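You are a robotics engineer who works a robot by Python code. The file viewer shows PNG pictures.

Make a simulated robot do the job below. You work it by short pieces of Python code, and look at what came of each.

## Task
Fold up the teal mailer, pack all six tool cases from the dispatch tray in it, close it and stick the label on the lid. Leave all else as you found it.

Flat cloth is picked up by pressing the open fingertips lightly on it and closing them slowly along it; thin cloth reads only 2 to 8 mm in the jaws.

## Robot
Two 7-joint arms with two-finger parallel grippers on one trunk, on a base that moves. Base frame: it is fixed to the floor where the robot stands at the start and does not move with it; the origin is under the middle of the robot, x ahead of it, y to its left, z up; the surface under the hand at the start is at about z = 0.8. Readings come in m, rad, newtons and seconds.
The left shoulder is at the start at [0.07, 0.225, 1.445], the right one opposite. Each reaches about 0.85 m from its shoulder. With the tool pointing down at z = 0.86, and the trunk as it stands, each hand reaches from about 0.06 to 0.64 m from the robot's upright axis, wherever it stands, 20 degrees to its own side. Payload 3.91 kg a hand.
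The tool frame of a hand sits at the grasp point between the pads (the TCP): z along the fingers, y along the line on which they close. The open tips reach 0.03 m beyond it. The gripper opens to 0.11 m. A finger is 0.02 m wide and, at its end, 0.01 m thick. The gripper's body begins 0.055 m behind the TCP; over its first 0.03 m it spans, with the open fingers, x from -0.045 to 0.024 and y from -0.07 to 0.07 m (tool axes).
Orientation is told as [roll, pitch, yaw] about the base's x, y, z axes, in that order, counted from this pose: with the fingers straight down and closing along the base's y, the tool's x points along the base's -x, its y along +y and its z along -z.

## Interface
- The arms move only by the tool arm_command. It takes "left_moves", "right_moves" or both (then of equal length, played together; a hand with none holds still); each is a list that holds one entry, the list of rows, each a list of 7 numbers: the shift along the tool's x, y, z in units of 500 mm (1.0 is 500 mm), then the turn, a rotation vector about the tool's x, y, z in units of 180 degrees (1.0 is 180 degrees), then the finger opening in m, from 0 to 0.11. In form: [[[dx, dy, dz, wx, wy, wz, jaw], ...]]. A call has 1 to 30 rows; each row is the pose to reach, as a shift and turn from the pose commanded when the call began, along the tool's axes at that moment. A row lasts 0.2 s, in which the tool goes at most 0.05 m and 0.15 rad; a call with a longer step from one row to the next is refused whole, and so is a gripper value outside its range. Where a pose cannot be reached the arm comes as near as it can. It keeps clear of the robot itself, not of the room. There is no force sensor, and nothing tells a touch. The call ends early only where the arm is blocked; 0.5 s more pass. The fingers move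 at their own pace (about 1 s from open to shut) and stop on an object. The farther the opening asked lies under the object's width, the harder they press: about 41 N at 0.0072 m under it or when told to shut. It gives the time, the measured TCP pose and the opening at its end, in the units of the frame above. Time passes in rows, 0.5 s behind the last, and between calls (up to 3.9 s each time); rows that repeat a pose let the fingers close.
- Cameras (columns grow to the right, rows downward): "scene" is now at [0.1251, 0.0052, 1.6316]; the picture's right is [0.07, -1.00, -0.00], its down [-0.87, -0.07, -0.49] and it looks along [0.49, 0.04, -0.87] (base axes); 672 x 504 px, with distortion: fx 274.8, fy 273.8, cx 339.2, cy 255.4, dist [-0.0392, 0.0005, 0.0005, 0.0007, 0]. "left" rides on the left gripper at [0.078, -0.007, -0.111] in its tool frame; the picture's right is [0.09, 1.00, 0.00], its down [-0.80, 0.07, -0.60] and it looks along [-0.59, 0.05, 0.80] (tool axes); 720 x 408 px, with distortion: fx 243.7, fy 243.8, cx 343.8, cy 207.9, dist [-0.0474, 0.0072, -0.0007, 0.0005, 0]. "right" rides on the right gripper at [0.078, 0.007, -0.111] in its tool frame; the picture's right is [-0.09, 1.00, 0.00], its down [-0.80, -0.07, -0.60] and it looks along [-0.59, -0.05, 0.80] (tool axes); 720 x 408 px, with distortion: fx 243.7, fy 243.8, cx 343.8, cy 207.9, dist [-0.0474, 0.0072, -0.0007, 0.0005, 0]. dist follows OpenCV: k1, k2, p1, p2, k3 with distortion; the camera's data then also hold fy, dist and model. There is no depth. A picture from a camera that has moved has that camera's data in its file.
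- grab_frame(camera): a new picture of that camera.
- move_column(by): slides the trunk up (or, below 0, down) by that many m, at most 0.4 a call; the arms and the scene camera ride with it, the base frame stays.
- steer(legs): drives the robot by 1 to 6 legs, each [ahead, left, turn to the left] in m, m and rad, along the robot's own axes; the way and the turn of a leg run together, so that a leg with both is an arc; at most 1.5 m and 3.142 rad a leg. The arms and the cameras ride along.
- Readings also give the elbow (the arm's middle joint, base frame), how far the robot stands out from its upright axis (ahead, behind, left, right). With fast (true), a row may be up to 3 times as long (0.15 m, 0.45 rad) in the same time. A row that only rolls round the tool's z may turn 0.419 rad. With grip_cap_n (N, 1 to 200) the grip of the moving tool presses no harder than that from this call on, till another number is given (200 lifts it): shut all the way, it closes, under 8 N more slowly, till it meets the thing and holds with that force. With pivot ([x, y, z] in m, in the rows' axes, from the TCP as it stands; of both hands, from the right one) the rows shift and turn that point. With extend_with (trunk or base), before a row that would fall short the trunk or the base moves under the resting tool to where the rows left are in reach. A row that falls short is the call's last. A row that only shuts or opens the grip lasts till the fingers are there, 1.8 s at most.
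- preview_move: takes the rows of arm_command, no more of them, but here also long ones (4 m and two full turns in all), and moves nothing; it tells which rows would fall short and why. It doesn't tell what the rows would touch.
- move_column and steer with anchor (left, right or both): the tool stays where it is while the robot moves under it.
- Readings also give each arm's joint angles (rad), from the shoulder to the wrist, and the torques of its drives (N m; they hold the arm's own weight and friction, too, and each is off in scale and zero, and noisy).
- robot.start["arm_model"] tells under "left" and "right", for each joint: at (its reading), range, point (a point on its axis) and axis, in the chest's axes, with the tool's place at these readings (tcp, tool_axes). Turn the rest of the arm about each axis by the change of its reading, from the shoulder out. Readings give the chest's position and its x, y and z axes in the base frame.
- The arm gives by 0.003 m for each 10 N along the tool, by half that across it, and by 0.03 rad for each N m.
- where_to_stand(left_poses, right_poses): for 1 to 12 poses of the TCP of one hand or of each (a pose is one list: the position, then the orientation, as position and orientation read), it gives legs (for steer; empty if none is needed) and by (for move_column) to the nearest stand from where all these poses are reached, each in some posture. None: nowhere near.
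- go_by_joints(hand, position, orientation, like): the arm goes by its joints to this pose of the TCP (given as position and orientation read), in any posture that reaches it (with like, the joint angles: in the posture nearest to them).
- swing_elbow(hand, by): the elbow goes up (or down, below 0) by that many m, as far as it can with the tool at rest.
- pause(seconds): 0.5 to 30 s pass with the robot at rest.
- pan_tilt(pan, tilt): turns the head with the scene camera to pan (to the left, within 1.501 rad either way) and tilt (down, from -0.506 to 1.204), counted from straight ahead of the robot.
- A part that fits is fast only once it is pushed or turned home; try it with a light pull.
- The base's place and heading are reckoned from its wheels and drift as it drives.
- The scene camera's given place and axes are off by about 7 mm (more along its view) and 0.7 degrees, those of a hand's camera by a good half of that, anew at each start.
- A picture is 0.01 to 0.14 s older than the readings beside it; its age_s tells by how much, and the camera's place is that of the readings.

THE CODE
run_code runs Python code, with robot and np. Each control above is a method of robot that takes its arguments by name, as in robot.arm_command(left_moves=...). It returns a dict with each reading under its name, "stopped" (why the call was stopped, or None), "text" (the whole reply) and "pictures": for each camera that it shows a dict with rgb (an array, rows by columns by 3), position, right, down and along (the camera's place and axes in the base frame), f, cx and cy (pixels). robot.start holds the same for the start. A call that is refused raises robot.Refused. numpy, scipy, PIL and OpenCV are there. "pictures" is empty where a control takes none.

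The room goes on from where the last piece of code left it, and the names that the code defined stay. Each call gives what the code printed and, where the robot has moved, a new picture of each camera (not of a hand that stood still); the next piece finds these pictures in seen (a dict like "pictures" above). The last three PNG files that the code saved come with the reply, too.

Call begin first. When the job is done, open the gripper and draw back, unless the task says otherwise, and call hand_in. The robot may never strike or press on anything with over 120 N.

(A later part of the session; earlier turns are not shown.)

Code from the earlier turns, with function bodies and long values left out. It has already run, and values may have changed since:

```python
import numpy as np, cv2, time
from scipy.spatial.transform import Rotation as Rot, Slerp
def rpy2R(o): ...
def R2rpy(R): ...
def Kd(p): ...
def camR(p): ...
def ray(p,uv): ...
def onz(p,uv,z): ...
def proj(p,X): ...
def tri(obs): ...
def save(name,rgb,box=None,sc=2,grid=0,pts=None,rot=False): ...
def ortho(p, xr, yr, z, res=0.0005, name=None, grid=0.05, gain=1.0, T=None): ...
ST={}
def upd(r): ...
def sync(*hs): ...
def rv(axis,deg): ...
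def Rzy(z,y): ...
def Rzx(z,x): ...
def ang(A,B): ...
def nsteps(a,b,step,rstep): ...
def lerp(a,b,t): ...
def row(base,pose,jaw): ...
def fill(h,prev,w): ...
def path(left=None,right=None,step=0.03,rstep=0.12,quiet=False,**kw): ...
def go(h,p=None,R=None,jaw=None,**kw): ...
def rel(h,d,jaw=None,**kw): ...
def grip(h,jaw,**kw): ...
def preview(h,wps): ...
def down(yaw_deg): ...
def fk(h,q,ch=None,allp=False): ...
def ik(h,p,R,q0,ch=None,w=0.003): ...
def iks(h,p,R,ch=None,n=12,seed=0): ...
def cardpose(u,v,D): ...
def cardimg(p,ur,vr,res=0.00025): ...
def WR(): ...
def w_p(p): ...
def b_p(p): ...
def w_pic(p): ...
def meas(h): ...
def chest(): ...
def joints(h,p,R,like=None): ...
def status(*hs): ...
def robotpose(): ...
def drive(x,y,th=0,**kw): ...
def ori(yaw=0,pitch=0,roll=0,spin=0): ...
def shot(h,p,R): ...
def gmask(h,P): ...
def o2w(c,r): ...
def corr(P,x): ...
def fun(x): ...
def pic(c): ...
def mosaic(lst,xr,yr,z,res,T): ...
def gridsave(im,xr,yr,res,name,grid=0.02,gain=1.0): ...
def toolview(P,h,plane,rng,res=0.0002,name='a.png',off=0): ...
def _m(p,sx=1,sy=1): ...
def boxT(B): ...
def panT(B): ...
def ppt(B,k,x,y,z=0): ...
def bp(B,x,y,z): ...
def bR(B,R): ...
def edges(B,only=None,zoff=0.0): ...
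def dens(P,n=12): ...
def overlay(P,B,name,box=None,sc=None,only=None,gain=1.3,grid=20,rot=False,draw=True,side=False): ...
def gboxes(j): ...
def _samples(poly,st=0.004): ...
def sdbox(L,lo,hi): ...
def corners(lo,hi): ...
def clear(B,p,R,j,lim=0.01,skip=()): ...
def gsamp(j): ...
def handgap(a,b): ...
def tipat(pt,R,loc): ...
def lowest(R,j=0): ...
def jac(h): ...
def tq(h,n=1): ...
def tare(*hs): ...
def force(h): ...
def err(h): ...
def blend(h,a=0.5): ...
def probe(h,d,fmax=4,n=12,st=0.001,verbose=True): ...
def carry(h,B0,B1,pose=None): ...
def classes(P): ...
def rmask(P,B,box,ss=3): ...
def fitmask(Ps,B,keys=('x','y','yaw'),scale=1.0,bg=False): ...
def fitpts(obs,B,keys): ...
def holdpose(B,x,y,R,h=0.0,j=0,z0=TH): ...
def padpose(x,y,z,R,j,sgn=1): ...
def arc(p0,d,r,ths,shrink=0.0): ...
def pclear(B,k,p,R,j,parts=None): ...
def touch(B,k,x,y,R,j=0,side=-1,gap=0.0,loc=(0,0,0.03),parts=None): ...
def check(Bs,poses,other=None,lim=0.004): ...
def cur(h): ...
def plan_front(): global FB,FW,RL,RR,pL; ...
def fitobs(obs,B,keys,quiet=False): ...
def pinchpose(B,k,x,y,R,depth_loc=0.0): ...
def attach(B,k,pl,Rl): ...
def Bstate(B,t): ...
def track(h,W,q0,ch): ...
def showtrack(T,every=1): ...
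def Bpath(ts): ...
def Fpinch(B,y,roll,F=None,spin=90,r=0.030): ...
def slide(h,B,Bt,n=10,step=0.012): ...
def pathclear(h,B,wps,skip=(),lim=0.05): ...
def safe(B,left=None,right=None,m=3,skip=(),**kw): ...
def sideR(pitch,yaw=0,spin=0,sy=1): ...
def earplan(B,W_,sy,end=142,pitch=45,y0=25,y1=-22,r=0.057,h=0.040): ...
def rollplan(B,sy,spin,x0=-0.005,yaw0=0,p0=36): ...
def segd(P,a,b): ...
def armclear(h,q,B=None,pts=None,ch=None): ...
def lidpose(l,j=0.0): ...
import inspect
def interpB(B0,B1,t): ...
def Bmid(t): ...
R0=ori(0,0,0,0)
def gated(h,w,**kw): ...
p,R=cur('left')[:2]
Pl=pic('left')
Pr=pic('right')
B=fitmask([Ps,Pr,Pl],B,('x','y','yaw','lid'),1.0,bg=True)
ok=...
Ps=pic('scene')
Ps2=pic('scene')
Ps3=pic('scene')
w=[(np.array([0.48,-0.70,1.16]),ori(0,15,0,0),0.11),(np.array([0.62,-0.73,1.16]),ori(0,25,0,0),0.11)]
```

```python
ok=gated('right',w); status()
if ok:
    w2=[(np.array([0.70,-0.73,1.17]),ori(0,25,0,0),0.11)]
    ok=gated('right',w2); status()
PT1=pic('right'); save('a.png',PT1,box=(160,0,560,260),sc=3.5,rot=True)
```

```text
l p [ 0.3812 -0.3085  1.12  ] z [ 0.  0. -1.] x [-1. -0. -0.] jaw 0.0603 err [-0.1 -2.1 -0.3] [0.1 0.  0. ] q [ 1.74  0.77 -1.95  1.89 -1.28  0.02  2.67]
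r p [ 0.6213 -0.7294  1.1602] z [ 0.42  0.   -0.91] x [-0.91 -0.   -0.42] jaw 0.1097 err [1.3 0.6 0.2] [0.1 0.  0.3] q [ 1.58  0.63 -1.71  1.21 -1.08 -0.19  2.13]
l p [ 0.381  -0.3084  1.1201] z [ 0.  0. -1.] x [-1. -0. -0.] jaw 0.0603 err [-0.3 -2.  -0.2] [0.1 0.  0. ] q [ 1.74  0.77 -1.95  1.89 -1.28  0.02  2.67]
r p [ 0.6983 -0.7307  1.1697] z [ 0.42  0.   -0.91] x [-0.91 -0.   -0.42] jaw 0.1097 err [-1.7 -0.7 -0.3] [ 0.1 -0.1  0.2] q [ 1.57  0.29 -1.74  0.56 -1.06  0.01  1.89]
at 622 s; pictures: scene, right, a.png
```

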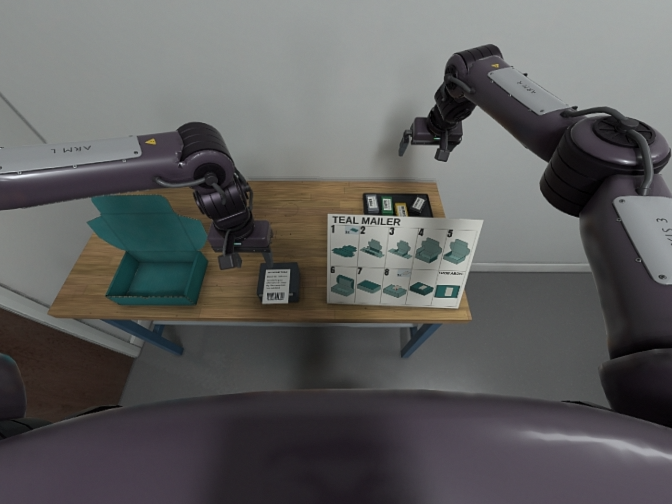

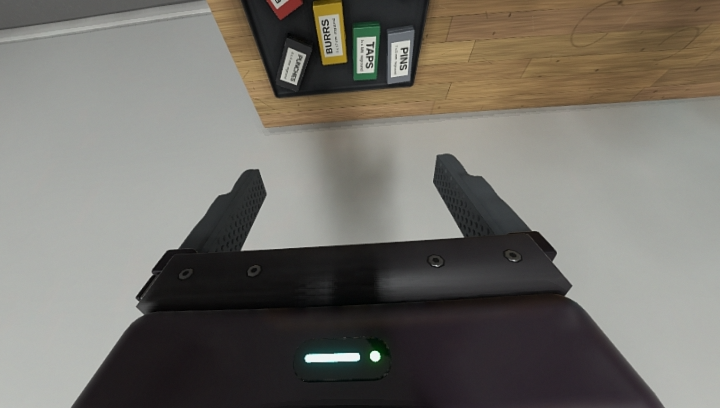

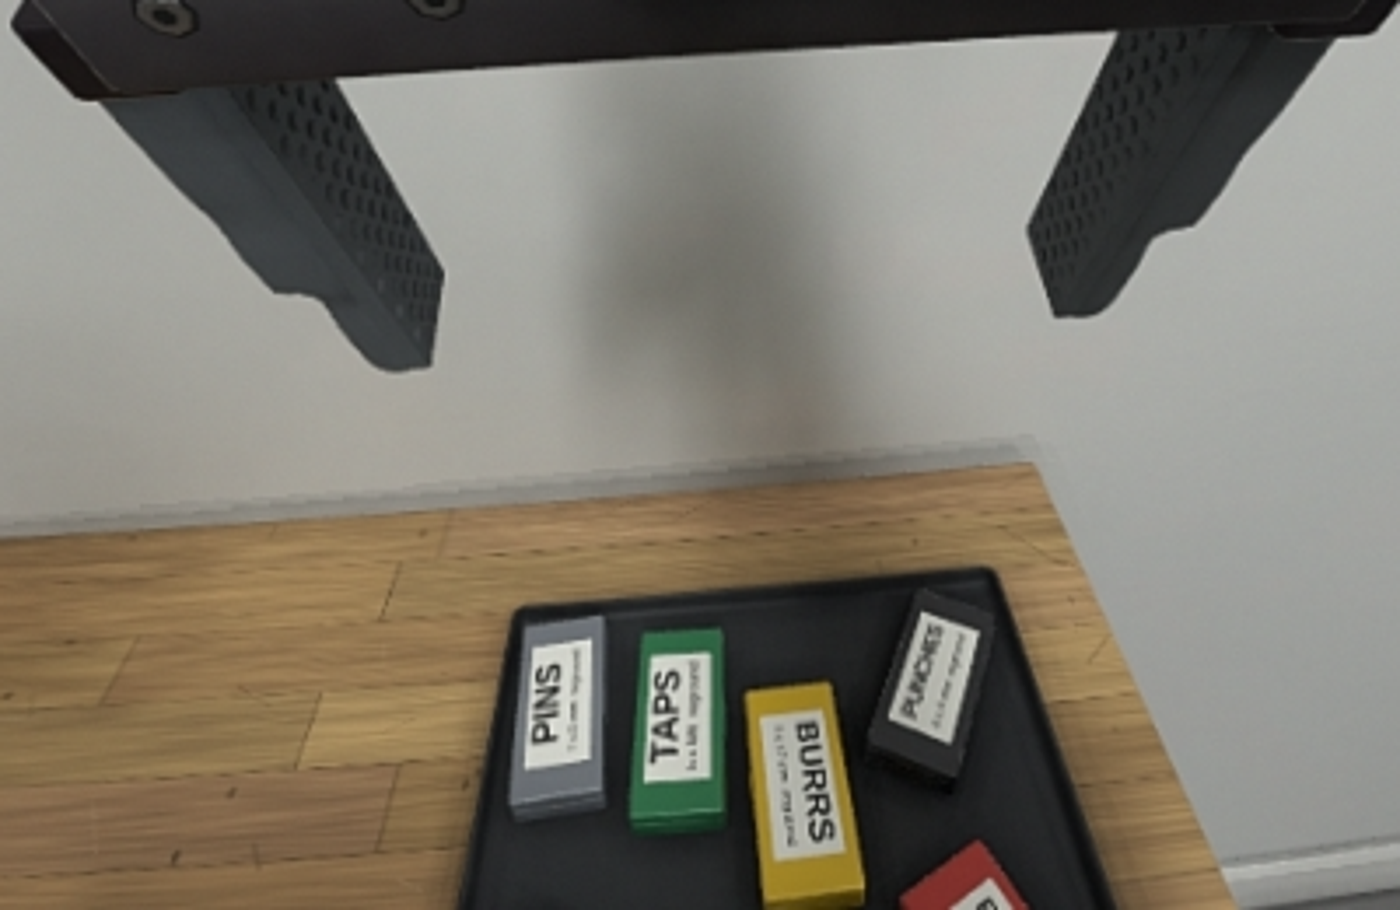

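```python
ok=gated('right',[(np.array([0.54,-0.75,1.17]),ori(0,10,0,0),0.11)])
if ok:
    drive(0.07,-0.50,0); status()
    ok=gated('right',[(np.array([0.70,-0.76,1.14]),ori(0,0,0,0),0.11)]); status()
    PT2=pic('right'); save('a.png',PT2,box=(160,0,560,260),sc=3.5,rot=True)
    PS2=pic('scene')
```

```text
None [ 0.069  -0.5046  0.006 ] [0.64, 0.265, 0.494, 0.479]
l p [ 0.5198 -0.3109  1.1191] z [ 0.  0. -1.] x [-1. -0. -0.] jaw 0.0603 err [0. 0. 0.] [0. 0. 0.] q [ 1.74  0.77 -1.95  1.89 -1.28  0.03  2.67]
r p [ 0.6773 -0.7501  1.1699] z [ 0.17 -0.   -0.99] x [-0.99 -0.   -0.17] jaw 0.1097 err [0. 0. 0.] [0. 0. 0.] q [ 1.69  0.71 -1.78  1.35 -1.33  0.01  2.22]
l p [ 0.5157 -0.31    1.1201] z [ 0.  0. -1.] x [-1. -0. -0.] jaw 0.0603 err [-4.1  0.9  1. ] [ 0.  -0.2  0. ] q [ 1.74  0.77 -1.95  1.9  -1.29  0.03  2.67]
r p [ 0.6992 -0.7589  1.1417] z [-0.  0. -1.] x [-1. -0.  0.] jaw 0.1097 err [-0.8  1.1  1.7] [0.2 0.1 0.1] q [ 1.73  0.45 -2.06  0.95 -1.3   0.36  2.1 ]
at 629 s; pictures: scene, right, left, a.png
```

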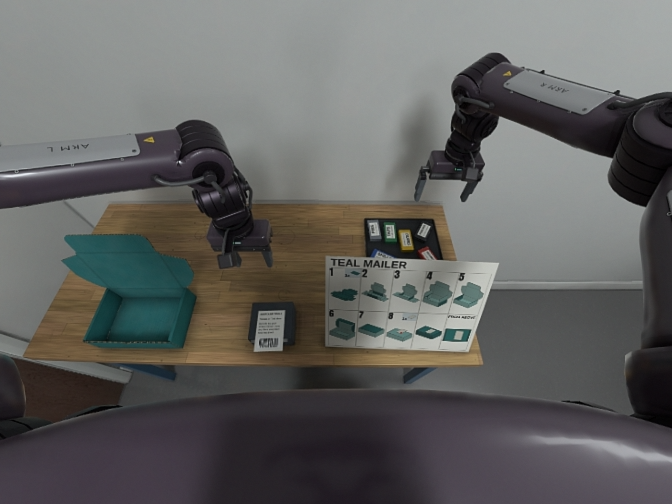

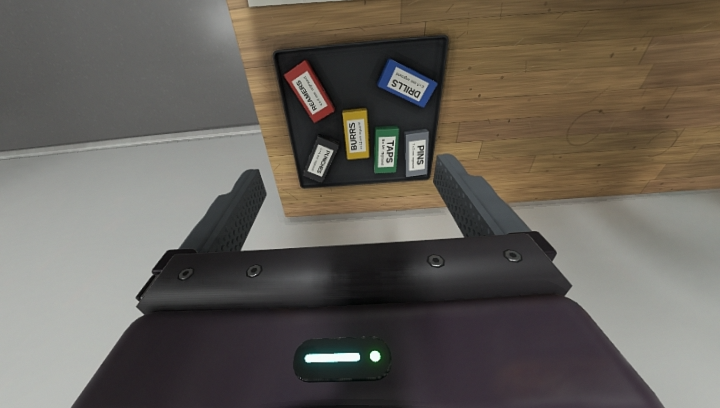

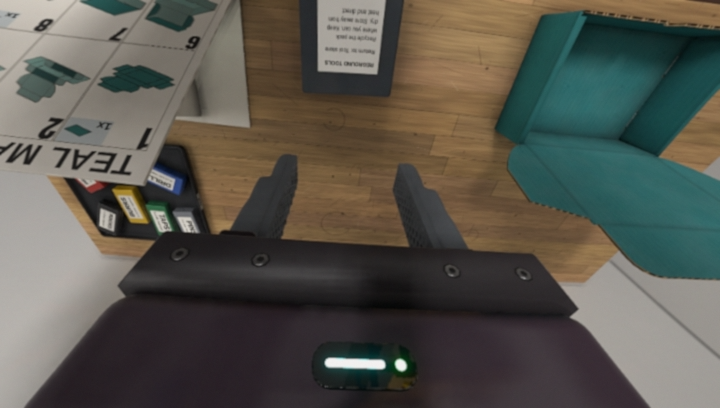

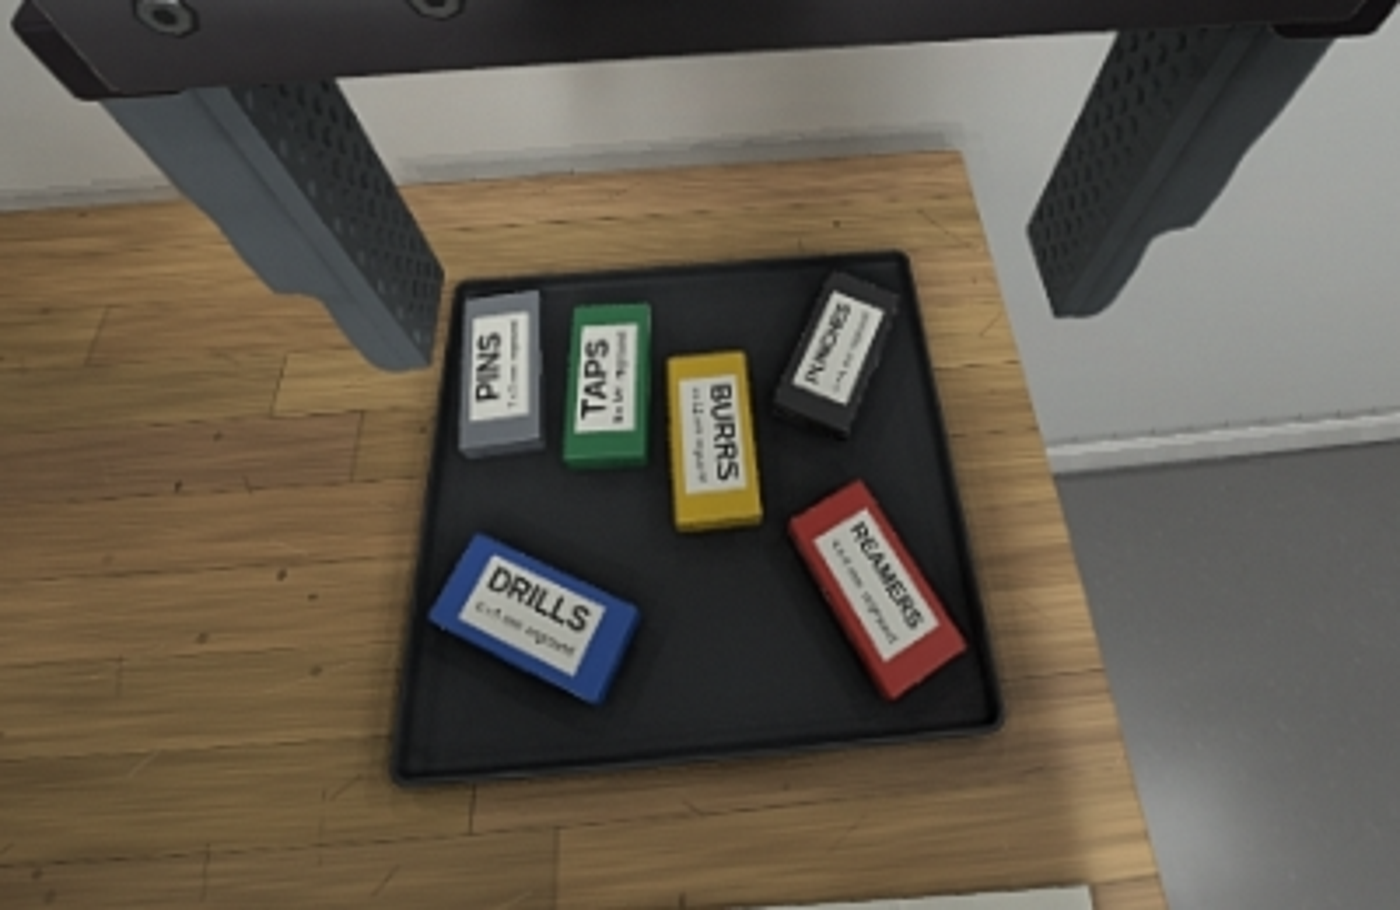

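```python
ok=gated('right',[(np.array([0.70,-0.62,1.10]),ori(0,0,-8,0),0.11)]); status()
PT3=pic('right')
import cv2
def labels(P,z=0.83):
    g=P['rgb'].astype(float); m=((g.min(2)>120)&(g.max(2)-g.min(2)<35)).astype(np.uint8)
    n,lab,st,cen=cv2.connectedComponentsWithStats(cv2.morphologyEx(m,cv2.MORPH_CLOSE,np.ones((5,5),np.uint8)))
    out=[]
    for i in range(1,n):
        if 150<st[i,4]<4000:
            cs,_=cv2.findContours((lab==i).astype(np.uint8),cv2.RETR_EXTERNAL,cv2.CHAIN_APPROX_NONE)
            h=cv2.convexHull(cs[0]); M=cv2.moments(h); c=(M['m10']/M['m00'],M['m01']/M['m00'])
            X=onz(P,c,z)
            if 0.6<X[0]<0.92 and -0.9<X[1]<-0.58: out.append((c,X))
    return out
L2=labels(PT2);L3=labels(PT3)
for c,X in L2:
    c3,X3=min(L3,key=lambda e:np.linalg.norm(e[1]-X))
    print(np.round(X,4),np.round(X3,4),tri([(PT2,c),(PT3,c3)]))
save('a.png',PT3,box=(100,0,500,260),sc=3.5,rot=True)
Ps=pic('scene'); save('b.png',Ps,box=(300,200,520,370),sc=5,grid=20)
```

```text
l p [ 0.5172 -0.3085  1.1199] z [ 0.  0. -1.] x [-1. -0. -0.] jaw 0.0603 err [-2.7  2.4  0.8] [-0.1 -0.1 -0. ] q [ 1.74  0.77 -1.95  1.9  -1.29  0.03  2.67]
r p [ 0.7007 -0.617   1.1031] z [ 0.   -0.13 -0.99] x [-1.  0. -0.] jaw 0.1097 err [0.7 3.  3.1] [ 0.3 -0.2 -0.1] q [ 1.6   0.02 -2.06  0.69 -1.36  0.28  2.27]
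[ 0.7002 -0.6598  0.83  ] [ 0.7013 -0.6569  0.83  ] (array([ 0.7022, -0.6581,  0.8225]), [0.0006515099436420353, 0.0006515099436419976])
[ 0.6995 -0.8163  0.83  ] [ 0.7005 -0.814   0.83  ] (array([ 0.701 , -0.8171,  0.8245]), [0.0005480680337927632, 0.0005480680337925376])
[ 0.7767 -0.745   0.83  ] [ 0.7777 -0.7427  0.83  ] (array([ 0.7793, -0.7448,  0.8245]), [0.0005701322552697099, 0.0005701322552695103])
[ 0.8111 -0.6915  0.83  ] [ 0.8132 -0.6897  0.83  ] (array([ 0.8141, -0.6907,  0.8259]), [0.0010554934057828314, 0.0010554934057831092])
[ 0.8228 -0.6343  0.83  ] [ 0.8238 -0.6326  0.83  ] (array([ 0.8252, -0.6331,  0.8261]), [0.0005581873177775005, 0.0005581873177775844])
[ 0.8187 -0.8157  0.83  ] [ 0.8186 -0.8124  0.83  ] (array([ 0.8225, -0.8168,  0.8222]), [0.00015896465429339466, 0.00015896465429355813])
at 631 s; pictures: scene, right, a.png, b.png
```

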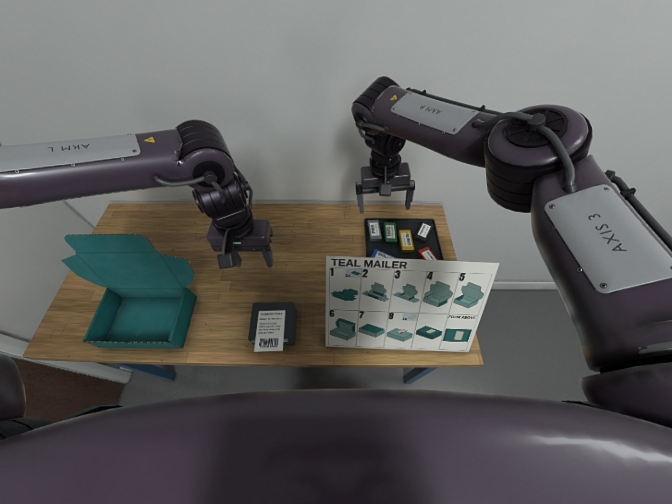

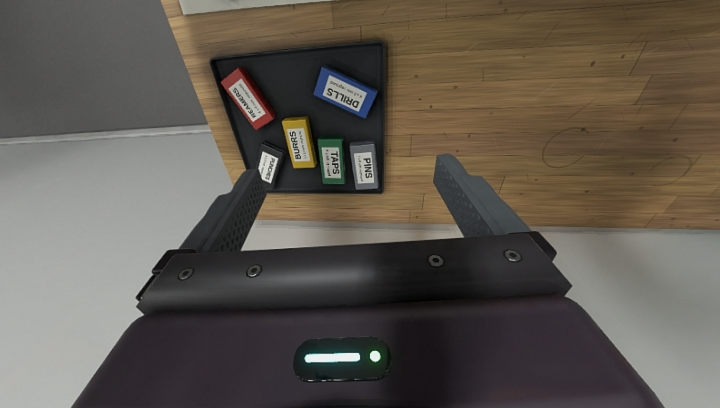

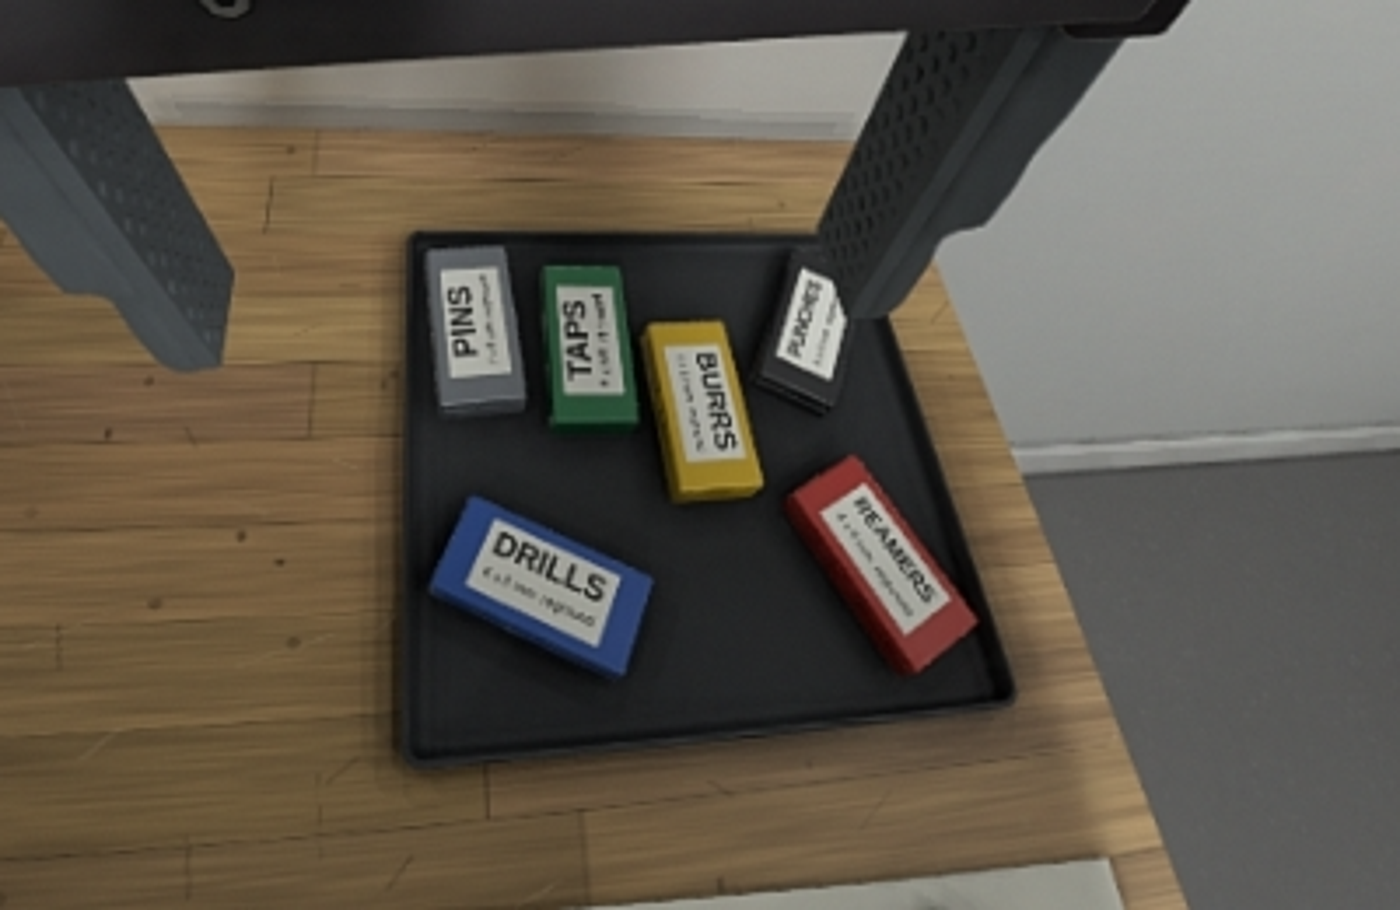

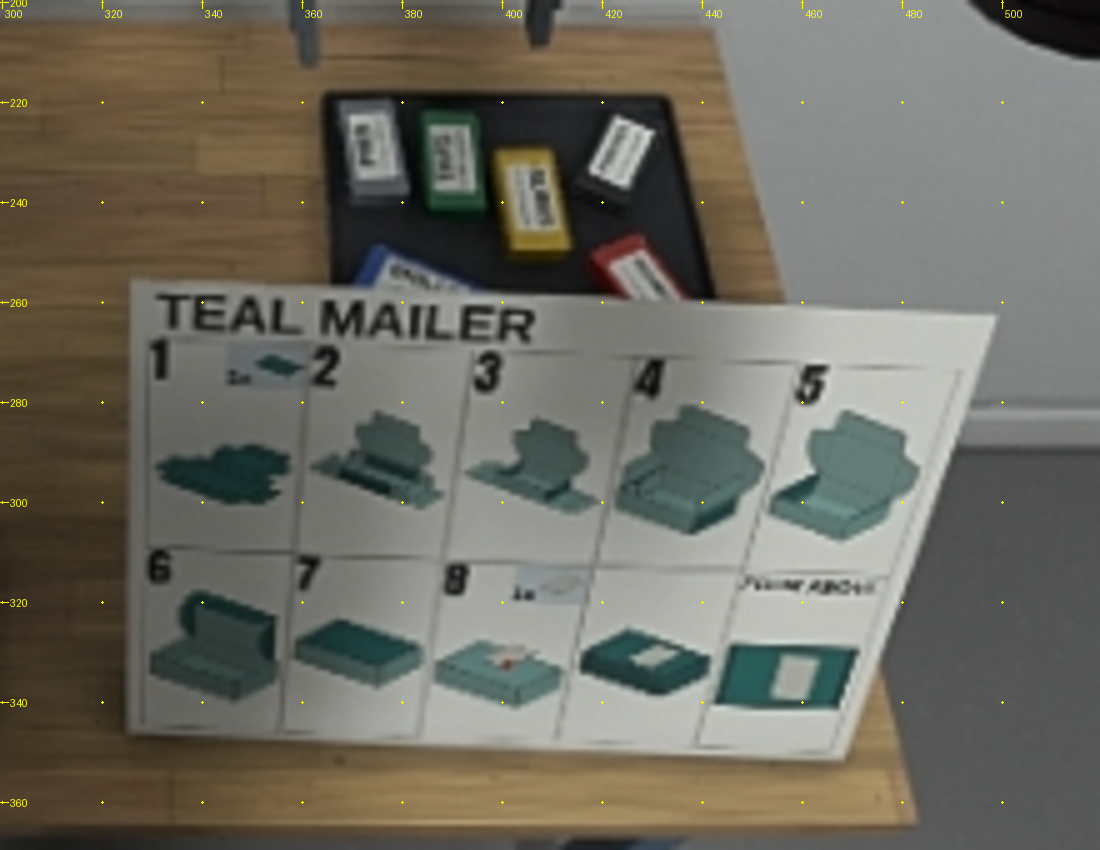

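```python
ortho(PT2,(0.62,0.91),(-0.90,-0.58),0.824,res=0.0003,name='a.png',grid=0.02,gain=1.5)
# card top corners: scene now and earlier scene picture (Ps2 had pan)
print('TL',tri([(Ps,(325.6,255.5)),(Ps2,(135.3,325.5))]))
print('TR',tri([(Ps,(499,262.8)),(Ps2,(275,228))]))
print('BL',onz(Ps,(325,346.5),0.803),'BR',onz(Ps,(468.5,351.5),0.803))
print('foot',onz(PT2,(249,6),0.803))
```

```text
TL (array([ 0.557 , -0.4687,  1.0639]), [0.0002317033977577859, 0.0002317033977577013])
TR (array([ 0.5325, -0.885 ,  1.0673]), [0.004451035497938819, 0.00445103549793904])
BL [ 0.4025 -0.4621  0.803 ] BR [ 0.3864 -0.8865  0.803 ]
foot [ 0.5792 -0.8881  0.803 ]
at 631 s; pictures: a.png
```

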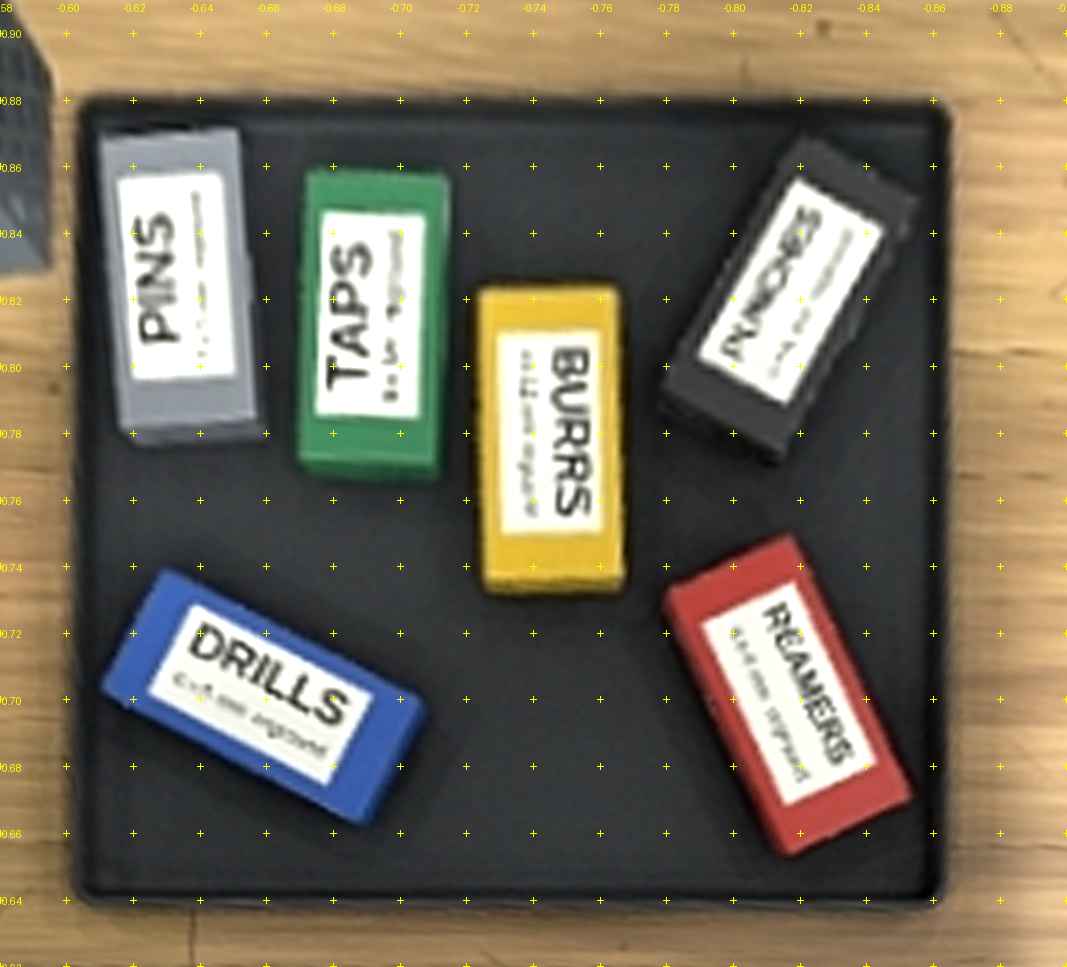

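```python
import dis,types
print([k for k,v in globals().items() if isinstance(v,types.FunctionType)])
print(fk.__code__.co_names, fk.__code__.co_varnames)
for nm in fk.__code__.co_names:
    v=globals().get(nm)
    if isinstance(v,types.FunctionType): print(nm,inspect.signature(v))
q=np.array(ST['right_joint angles'])
print(fk('right',q,None,True))
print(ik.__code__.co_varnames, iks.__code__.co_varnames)
# tray rim height
save('a.png',PT2,box=(260,20,460,200),sc=6,grid=10); save('b.png',PT3,box=(200,30,400,210),sc=6,grid=10)
```

```text
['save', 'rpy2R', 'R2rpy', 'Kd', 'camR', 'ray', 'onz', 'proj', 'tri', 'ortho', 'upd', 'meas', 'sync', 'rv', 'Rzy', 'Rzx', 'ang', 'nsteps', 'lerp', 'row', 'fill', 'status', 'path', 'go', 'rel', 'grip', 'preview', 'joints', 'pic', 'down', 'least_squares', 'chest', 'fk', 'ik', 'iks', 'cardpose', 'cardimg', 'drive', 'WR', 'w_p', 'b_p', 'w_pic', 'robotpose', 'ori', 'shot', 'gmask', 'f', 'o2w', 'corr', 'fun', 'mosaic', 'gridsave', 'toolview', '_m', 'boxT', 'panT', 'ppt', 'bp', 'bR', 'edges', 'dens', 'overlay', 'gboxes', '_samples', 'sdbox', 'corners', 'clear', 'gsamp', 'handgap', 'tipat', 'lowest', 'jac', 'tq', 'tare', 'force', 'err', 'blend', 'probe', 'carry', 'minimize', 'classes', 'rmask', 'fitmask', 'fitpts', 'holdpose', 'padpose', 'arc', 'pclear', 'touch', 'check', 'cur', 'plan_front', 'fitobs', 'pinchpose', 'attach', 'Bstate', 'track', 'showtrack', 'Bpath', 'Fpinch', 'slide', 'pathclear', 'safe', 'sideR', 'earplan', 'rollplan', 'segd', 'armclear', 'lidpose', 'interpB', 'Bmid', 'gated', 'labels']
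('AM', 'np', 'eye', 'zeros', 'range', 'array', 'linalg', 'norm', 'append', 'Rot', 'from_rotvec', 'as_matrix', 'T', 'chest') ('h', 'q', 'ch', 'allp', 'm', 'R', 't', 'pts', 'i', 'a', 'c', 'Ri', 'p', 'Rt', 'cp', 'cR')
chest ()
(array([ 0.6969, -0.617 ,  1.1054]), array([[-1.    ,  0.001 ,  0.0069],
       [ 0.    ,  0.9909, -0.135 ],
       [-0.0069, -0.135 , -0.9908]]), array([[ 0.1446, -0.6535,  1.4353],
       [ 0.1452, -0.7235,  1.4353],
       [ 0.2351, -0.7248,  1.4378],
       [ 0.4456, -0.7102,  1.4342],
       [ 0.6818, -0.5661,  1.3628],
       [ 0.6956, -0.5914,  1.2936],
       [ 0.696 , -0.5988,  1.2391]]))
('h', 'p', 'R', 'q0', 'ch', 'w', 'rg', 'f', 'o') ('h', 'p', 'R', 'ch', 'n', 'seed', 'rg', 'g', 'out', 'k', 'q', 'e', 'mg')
at 631 s; pictures: a.png, b.png
```

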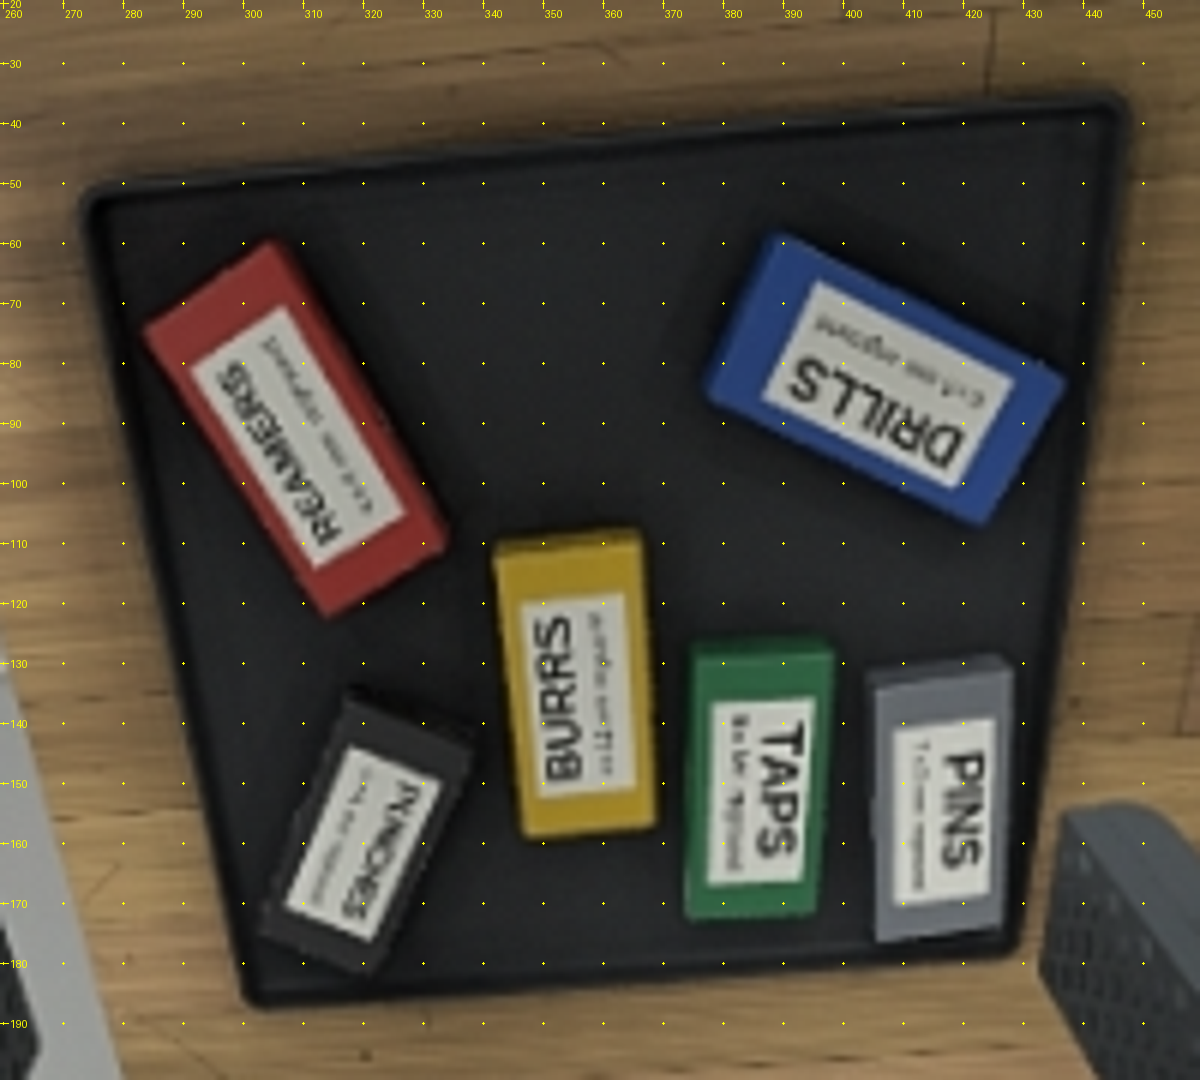

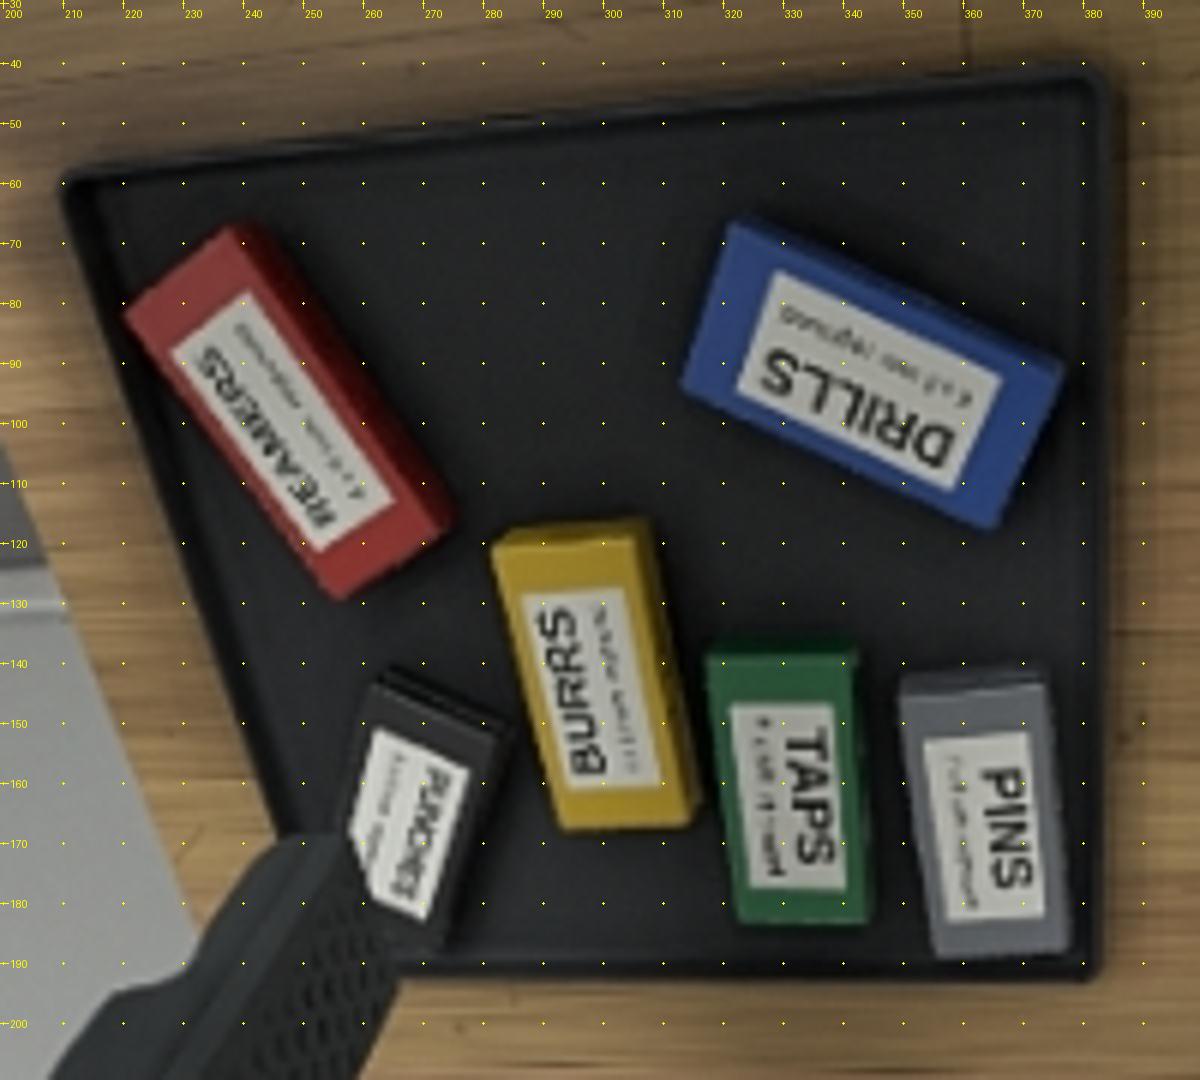

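```python
print(chest(), robotpose())
print('rim',tri([(PT2,(274,53)),(PT3,(210,59.5))]))
def mkch(x,y,th,z):
    Rz=Rot.from_euler('z',th).as_matrix()
    return (np.array([x,y,z])+Rz@np.array([0.006,0,0]),Rz)
CASES={'drills':(0.702,-0.6595,62.5),'reamers':(0.701,-0.8165,24.5),'burrs':(0.780,-0.7455,1.2),'punches':(0.822,-0.8168,-28),'taps':(0.815,-0.692,-2),'pins':(0.827,-0.6335,3.8)}
cTL=np.array([0.557,-0.4687,1.065]);cTR=np.array([0.538,-0.893,1.065]);cBL=np.array([0.405,-0.462,0.803]);cBR=np.array([0.388,-0.887,0.803])
CARD=np.array([cTL*a*b+cTR*(1-a)*b+cBL*a*(1-b)+cBR*(1-a)*(1-b) for a in np.linspace(0,1,30) for b in np.linspace(0,1,20)])
def sgd(P,a,b):
    d=b-a; t=np.clip((P-a)@d/(d@d),0,1); return np.linalg.norm(P-(a+t[:,None]*d),axis=1).min()
def cardgap(h,q,ch=None,j=0.06,P=None):
    P=CARD if P is None else P
    p,R,J=fk(h,q,ch,True)
    g=[sgd(P,J[2],J[3])-0.06,np.linalg.norm(P-J[3],axis=1).min()-0.085,sgd(P,J[3],J[4])-0.05,sgd(P,J[4],J[5])-0.065,sgd(P,J[5],p-R[:,2]*0.09)-0.06,
       sgd(P,p-R[:,2]*0.07-R[:,1]*0.05,p-R[:,2]*0.07+R[:,1]*0.05)-0.05,np.linalg.norm(P-(p+R@np.array([0.078,0,-0.115])),axis=1).min()-0.03,sgd(P,p-R[:,2]*0.05,p+R[:,2]*0.03)-j/2-0.015]
    return np.round(np.array(g)*1000).astype(int)
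for th in (0.5,0.8):
  for y in (-0.5,-0.62):
    for z in (1.30,1.36):
        ch=mkch(0.08,y,th,z); print('stand',th,y,z)
        for k,(x_,y_,a) in CASES.items():
            r=ik('right',np.array([x_,y_,0.838]),ori(a,0,0,0),np.array([1.3,0.4,-1.8,1.0,-1.0,0.0,2.0]),ch)
            qq=r[0] if isinstance(r,tuple) else r
            e=np.linalg.norm(fk('right',qq,ch)[0]-[x_,y_,0.838])
            print('  ',k,np.round(qq,2),round(e*1000,1),cardgap('right',qq,ch).min())
```

```text
(array([ 0.0776, -0.4991,  1.4351]), array([[ 1.    , -0.0086,  0.0048],
       [ 0.0086,  1.    ,  0.0007],
       [-0.0049, -0.0007,  1.    ]])) [ 0.0691 -0.5046  0.006 ]
rim (array([ 0.6407, -0.8629,  0.8155]), [9.458779067706003e-05, 9.458779067689213e-05])
stand 0.5 -0.5 1.3
   drills [ 1.39  1.04 -2.01  1.3  -0.97  0.06  1.28] 0.0 78
   reamers [ 1.26  1.29 -1.91  1.18 -0.95  0.15  1.59] 0.0 70
   burrs [ 1.23  0.91 -1.83  0.7  -1.06  0.25  1.93] 0.0 82
   punches [ 1.17  0.7  -2.55  0.22 -0.57  0.95  2.81] 0.6 45
   taps [ 1.27  0.61 -2.16  0.37 -0.98  0.57  2.13] 0.2 64
   pins [ 1.29  0.46 -2.45  0.33 -0.8   0.77  2.33] 0.3 61
stand 0.5 -0.5 1.36
   drills [ 1.27  0.92 -2.08  1.14 -0.81  0.12  1.3 ] 0.0 84
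   reamers [ 1.12  1.15 -1.96  1.01 -0.78  0.23  1.64] 0.0 79
   burrs [ 1.11  0.71 -2.    0.4  -0.89  0.47  1.99] 0.2 91
   punches [ 1.    0.66 -2.52  0.13 -0.35  0.9   2.98] 12.8 62
   taps [ 1.08  0.48 -2.55  0.17 -0.51  0.87  2.58] 1.7 67
   pins [ 1.1   0.39 -2.55  0.15 -0.54  0.84  2.53] 7.9 67
stand 0.5 -0.62 1.3
   drills [ 1.39  0.76 -1.99  1.2  -1.02  0.06  1.47] 0.0 82
   reamers [ 1.29  1.13 -1.88  1.29 -1.    0.03  1.83] 0.0 77
   burrs [ 1.26  0.73 -1.79  0.72 -1.11  0.15  2.11] 0.0 74
   punches [ 1.26  0.57 -2.3   0.3  -0.9   0.7   2.65] 0.4 58
   taps [ 1.3   0.37 -2.37  0.33 -0.9   0.68  2.43] 0.3 61
   pins [ 1.26  0.22 -2.55  0.21 -0.76  0.82  2.55] 6.3 49
stand 0.5 -0.62 1.36
   drills [ 1.27  0.65 -2.05  1.02 -0.89  0.11  1.46] 0.0 84
   reamers [ 1.17  1.01 -1.91  1.12 -0.86  0.08  1.83] 0.0 86
   burrs [ 1.14  0.53 -1.93  0.4  -0.97  0.34  2.1 ] 0.2 94
   punches [ 1.07  0.47 -2.5   0.13 -0.55  0.86  2.98] 6.0 68
   taps [ 1.13  0.29 -2.55  0.17 -0.6   0.81  2.68] 6.5 68
   pins [ 1.14  0.22 -2.55  0.17 -0.59  0.76  2.66] 17.8 67
stand 0.8 -0.5 1.3
   drills [ 1.22  1.53 -1.91  1.49 -0.88  0.04  1.26] 0.1 87
   reamers [ 1.12  1.7  -1.99  1.31 -0.73  0.25  1.66] 0.0 81
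   burrs [ 1.12  1.41 -1.88  1.01 -0.88  0.31  2.07] 0.0 110
   punches [ 0.94  1.15 -1.89  0.35 -0.88  0.69  2.36] 0.2 63
   taps [ 1.12  1.22 -1.79  0.8  -0.98  0.32  2.09] 0.0 95
   pins [ 1.16  1.09 -1.79  0.72 -1.03  0.29  2.03] 0.0 87
stand 0.8 -0.5 1.36
   drills [ 1.14  1.37 -2.04  1.34 -0.68  0.1   1.32] 0.0 85
   reamers [ 0.96  1.51 -2.09  1.16 -0.47  0.33  1.81] 0.0 82
   burrs [ 0.89  1.25 -1.81  0.81 -0.73  0.4   2.12] 0.0 119
   punches [ 0.71  0.99 -2.2   0.17 -0.26  0.94  2.98] 1.3 68
   taps [ 0.93  1.02 -1.77  0.5  -0.87  0.44  2.09] 0.1 105
   pins [ 1.01  0.88 -1.89  0.41 -0.87  0.49  2.07] 0.1 98
stand 0.8 -0.62 1.3
   drills [ 1.31  1.27 -1.93  1.47 -0.96 -0.02  1.49] 0.0 89
   reamers [ 1.19  1.59 -1.91  1.47 -0.85  0.07  1.85] 0.1 89
   burrs [ 1.18  1.27 -1.8   1.09 -0.98  0.16  2.23] 0.0 107
   punches [ 1.04  1.19 -1.66  0.69 -1.03  0.3   2.46] 0.0 85
   taps [ 1.18  1.04 -1.74  0.8  -1.06  0.19  2.23] 0.0 87
   pins [ 1.21  0.84 -1.77  0.59 -1.1   0.24  2.13] 0.0 75
stand 0.8 -0.62 1.36
   drills [ 1.21  1.14 -2.01  1.31 -0.79  0.03  1.5 ] 0.0 87
   reamers [ 1.06  1.43 -1.99  1.32 -0.65  0.13  1.92] 0.0 90
   burrs [ 1.01  1.13 -1.77  0.9  -0.85  0.22  2.23] 0.0 126
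   punches [ 0.91  0.94 -1.76  0.33 -0.9   0.5   2.47] 0.2 90
   taps [ 1.03  0.85 -1.74  0.51 -0.96  0.3   2.18] 0.1 101
   pins [ 1.11  0.63 -2.14  0.32 -0.83  0.59  2.35] 0.3 89
at 631 s; pictures: none, as the robot has not moved
```

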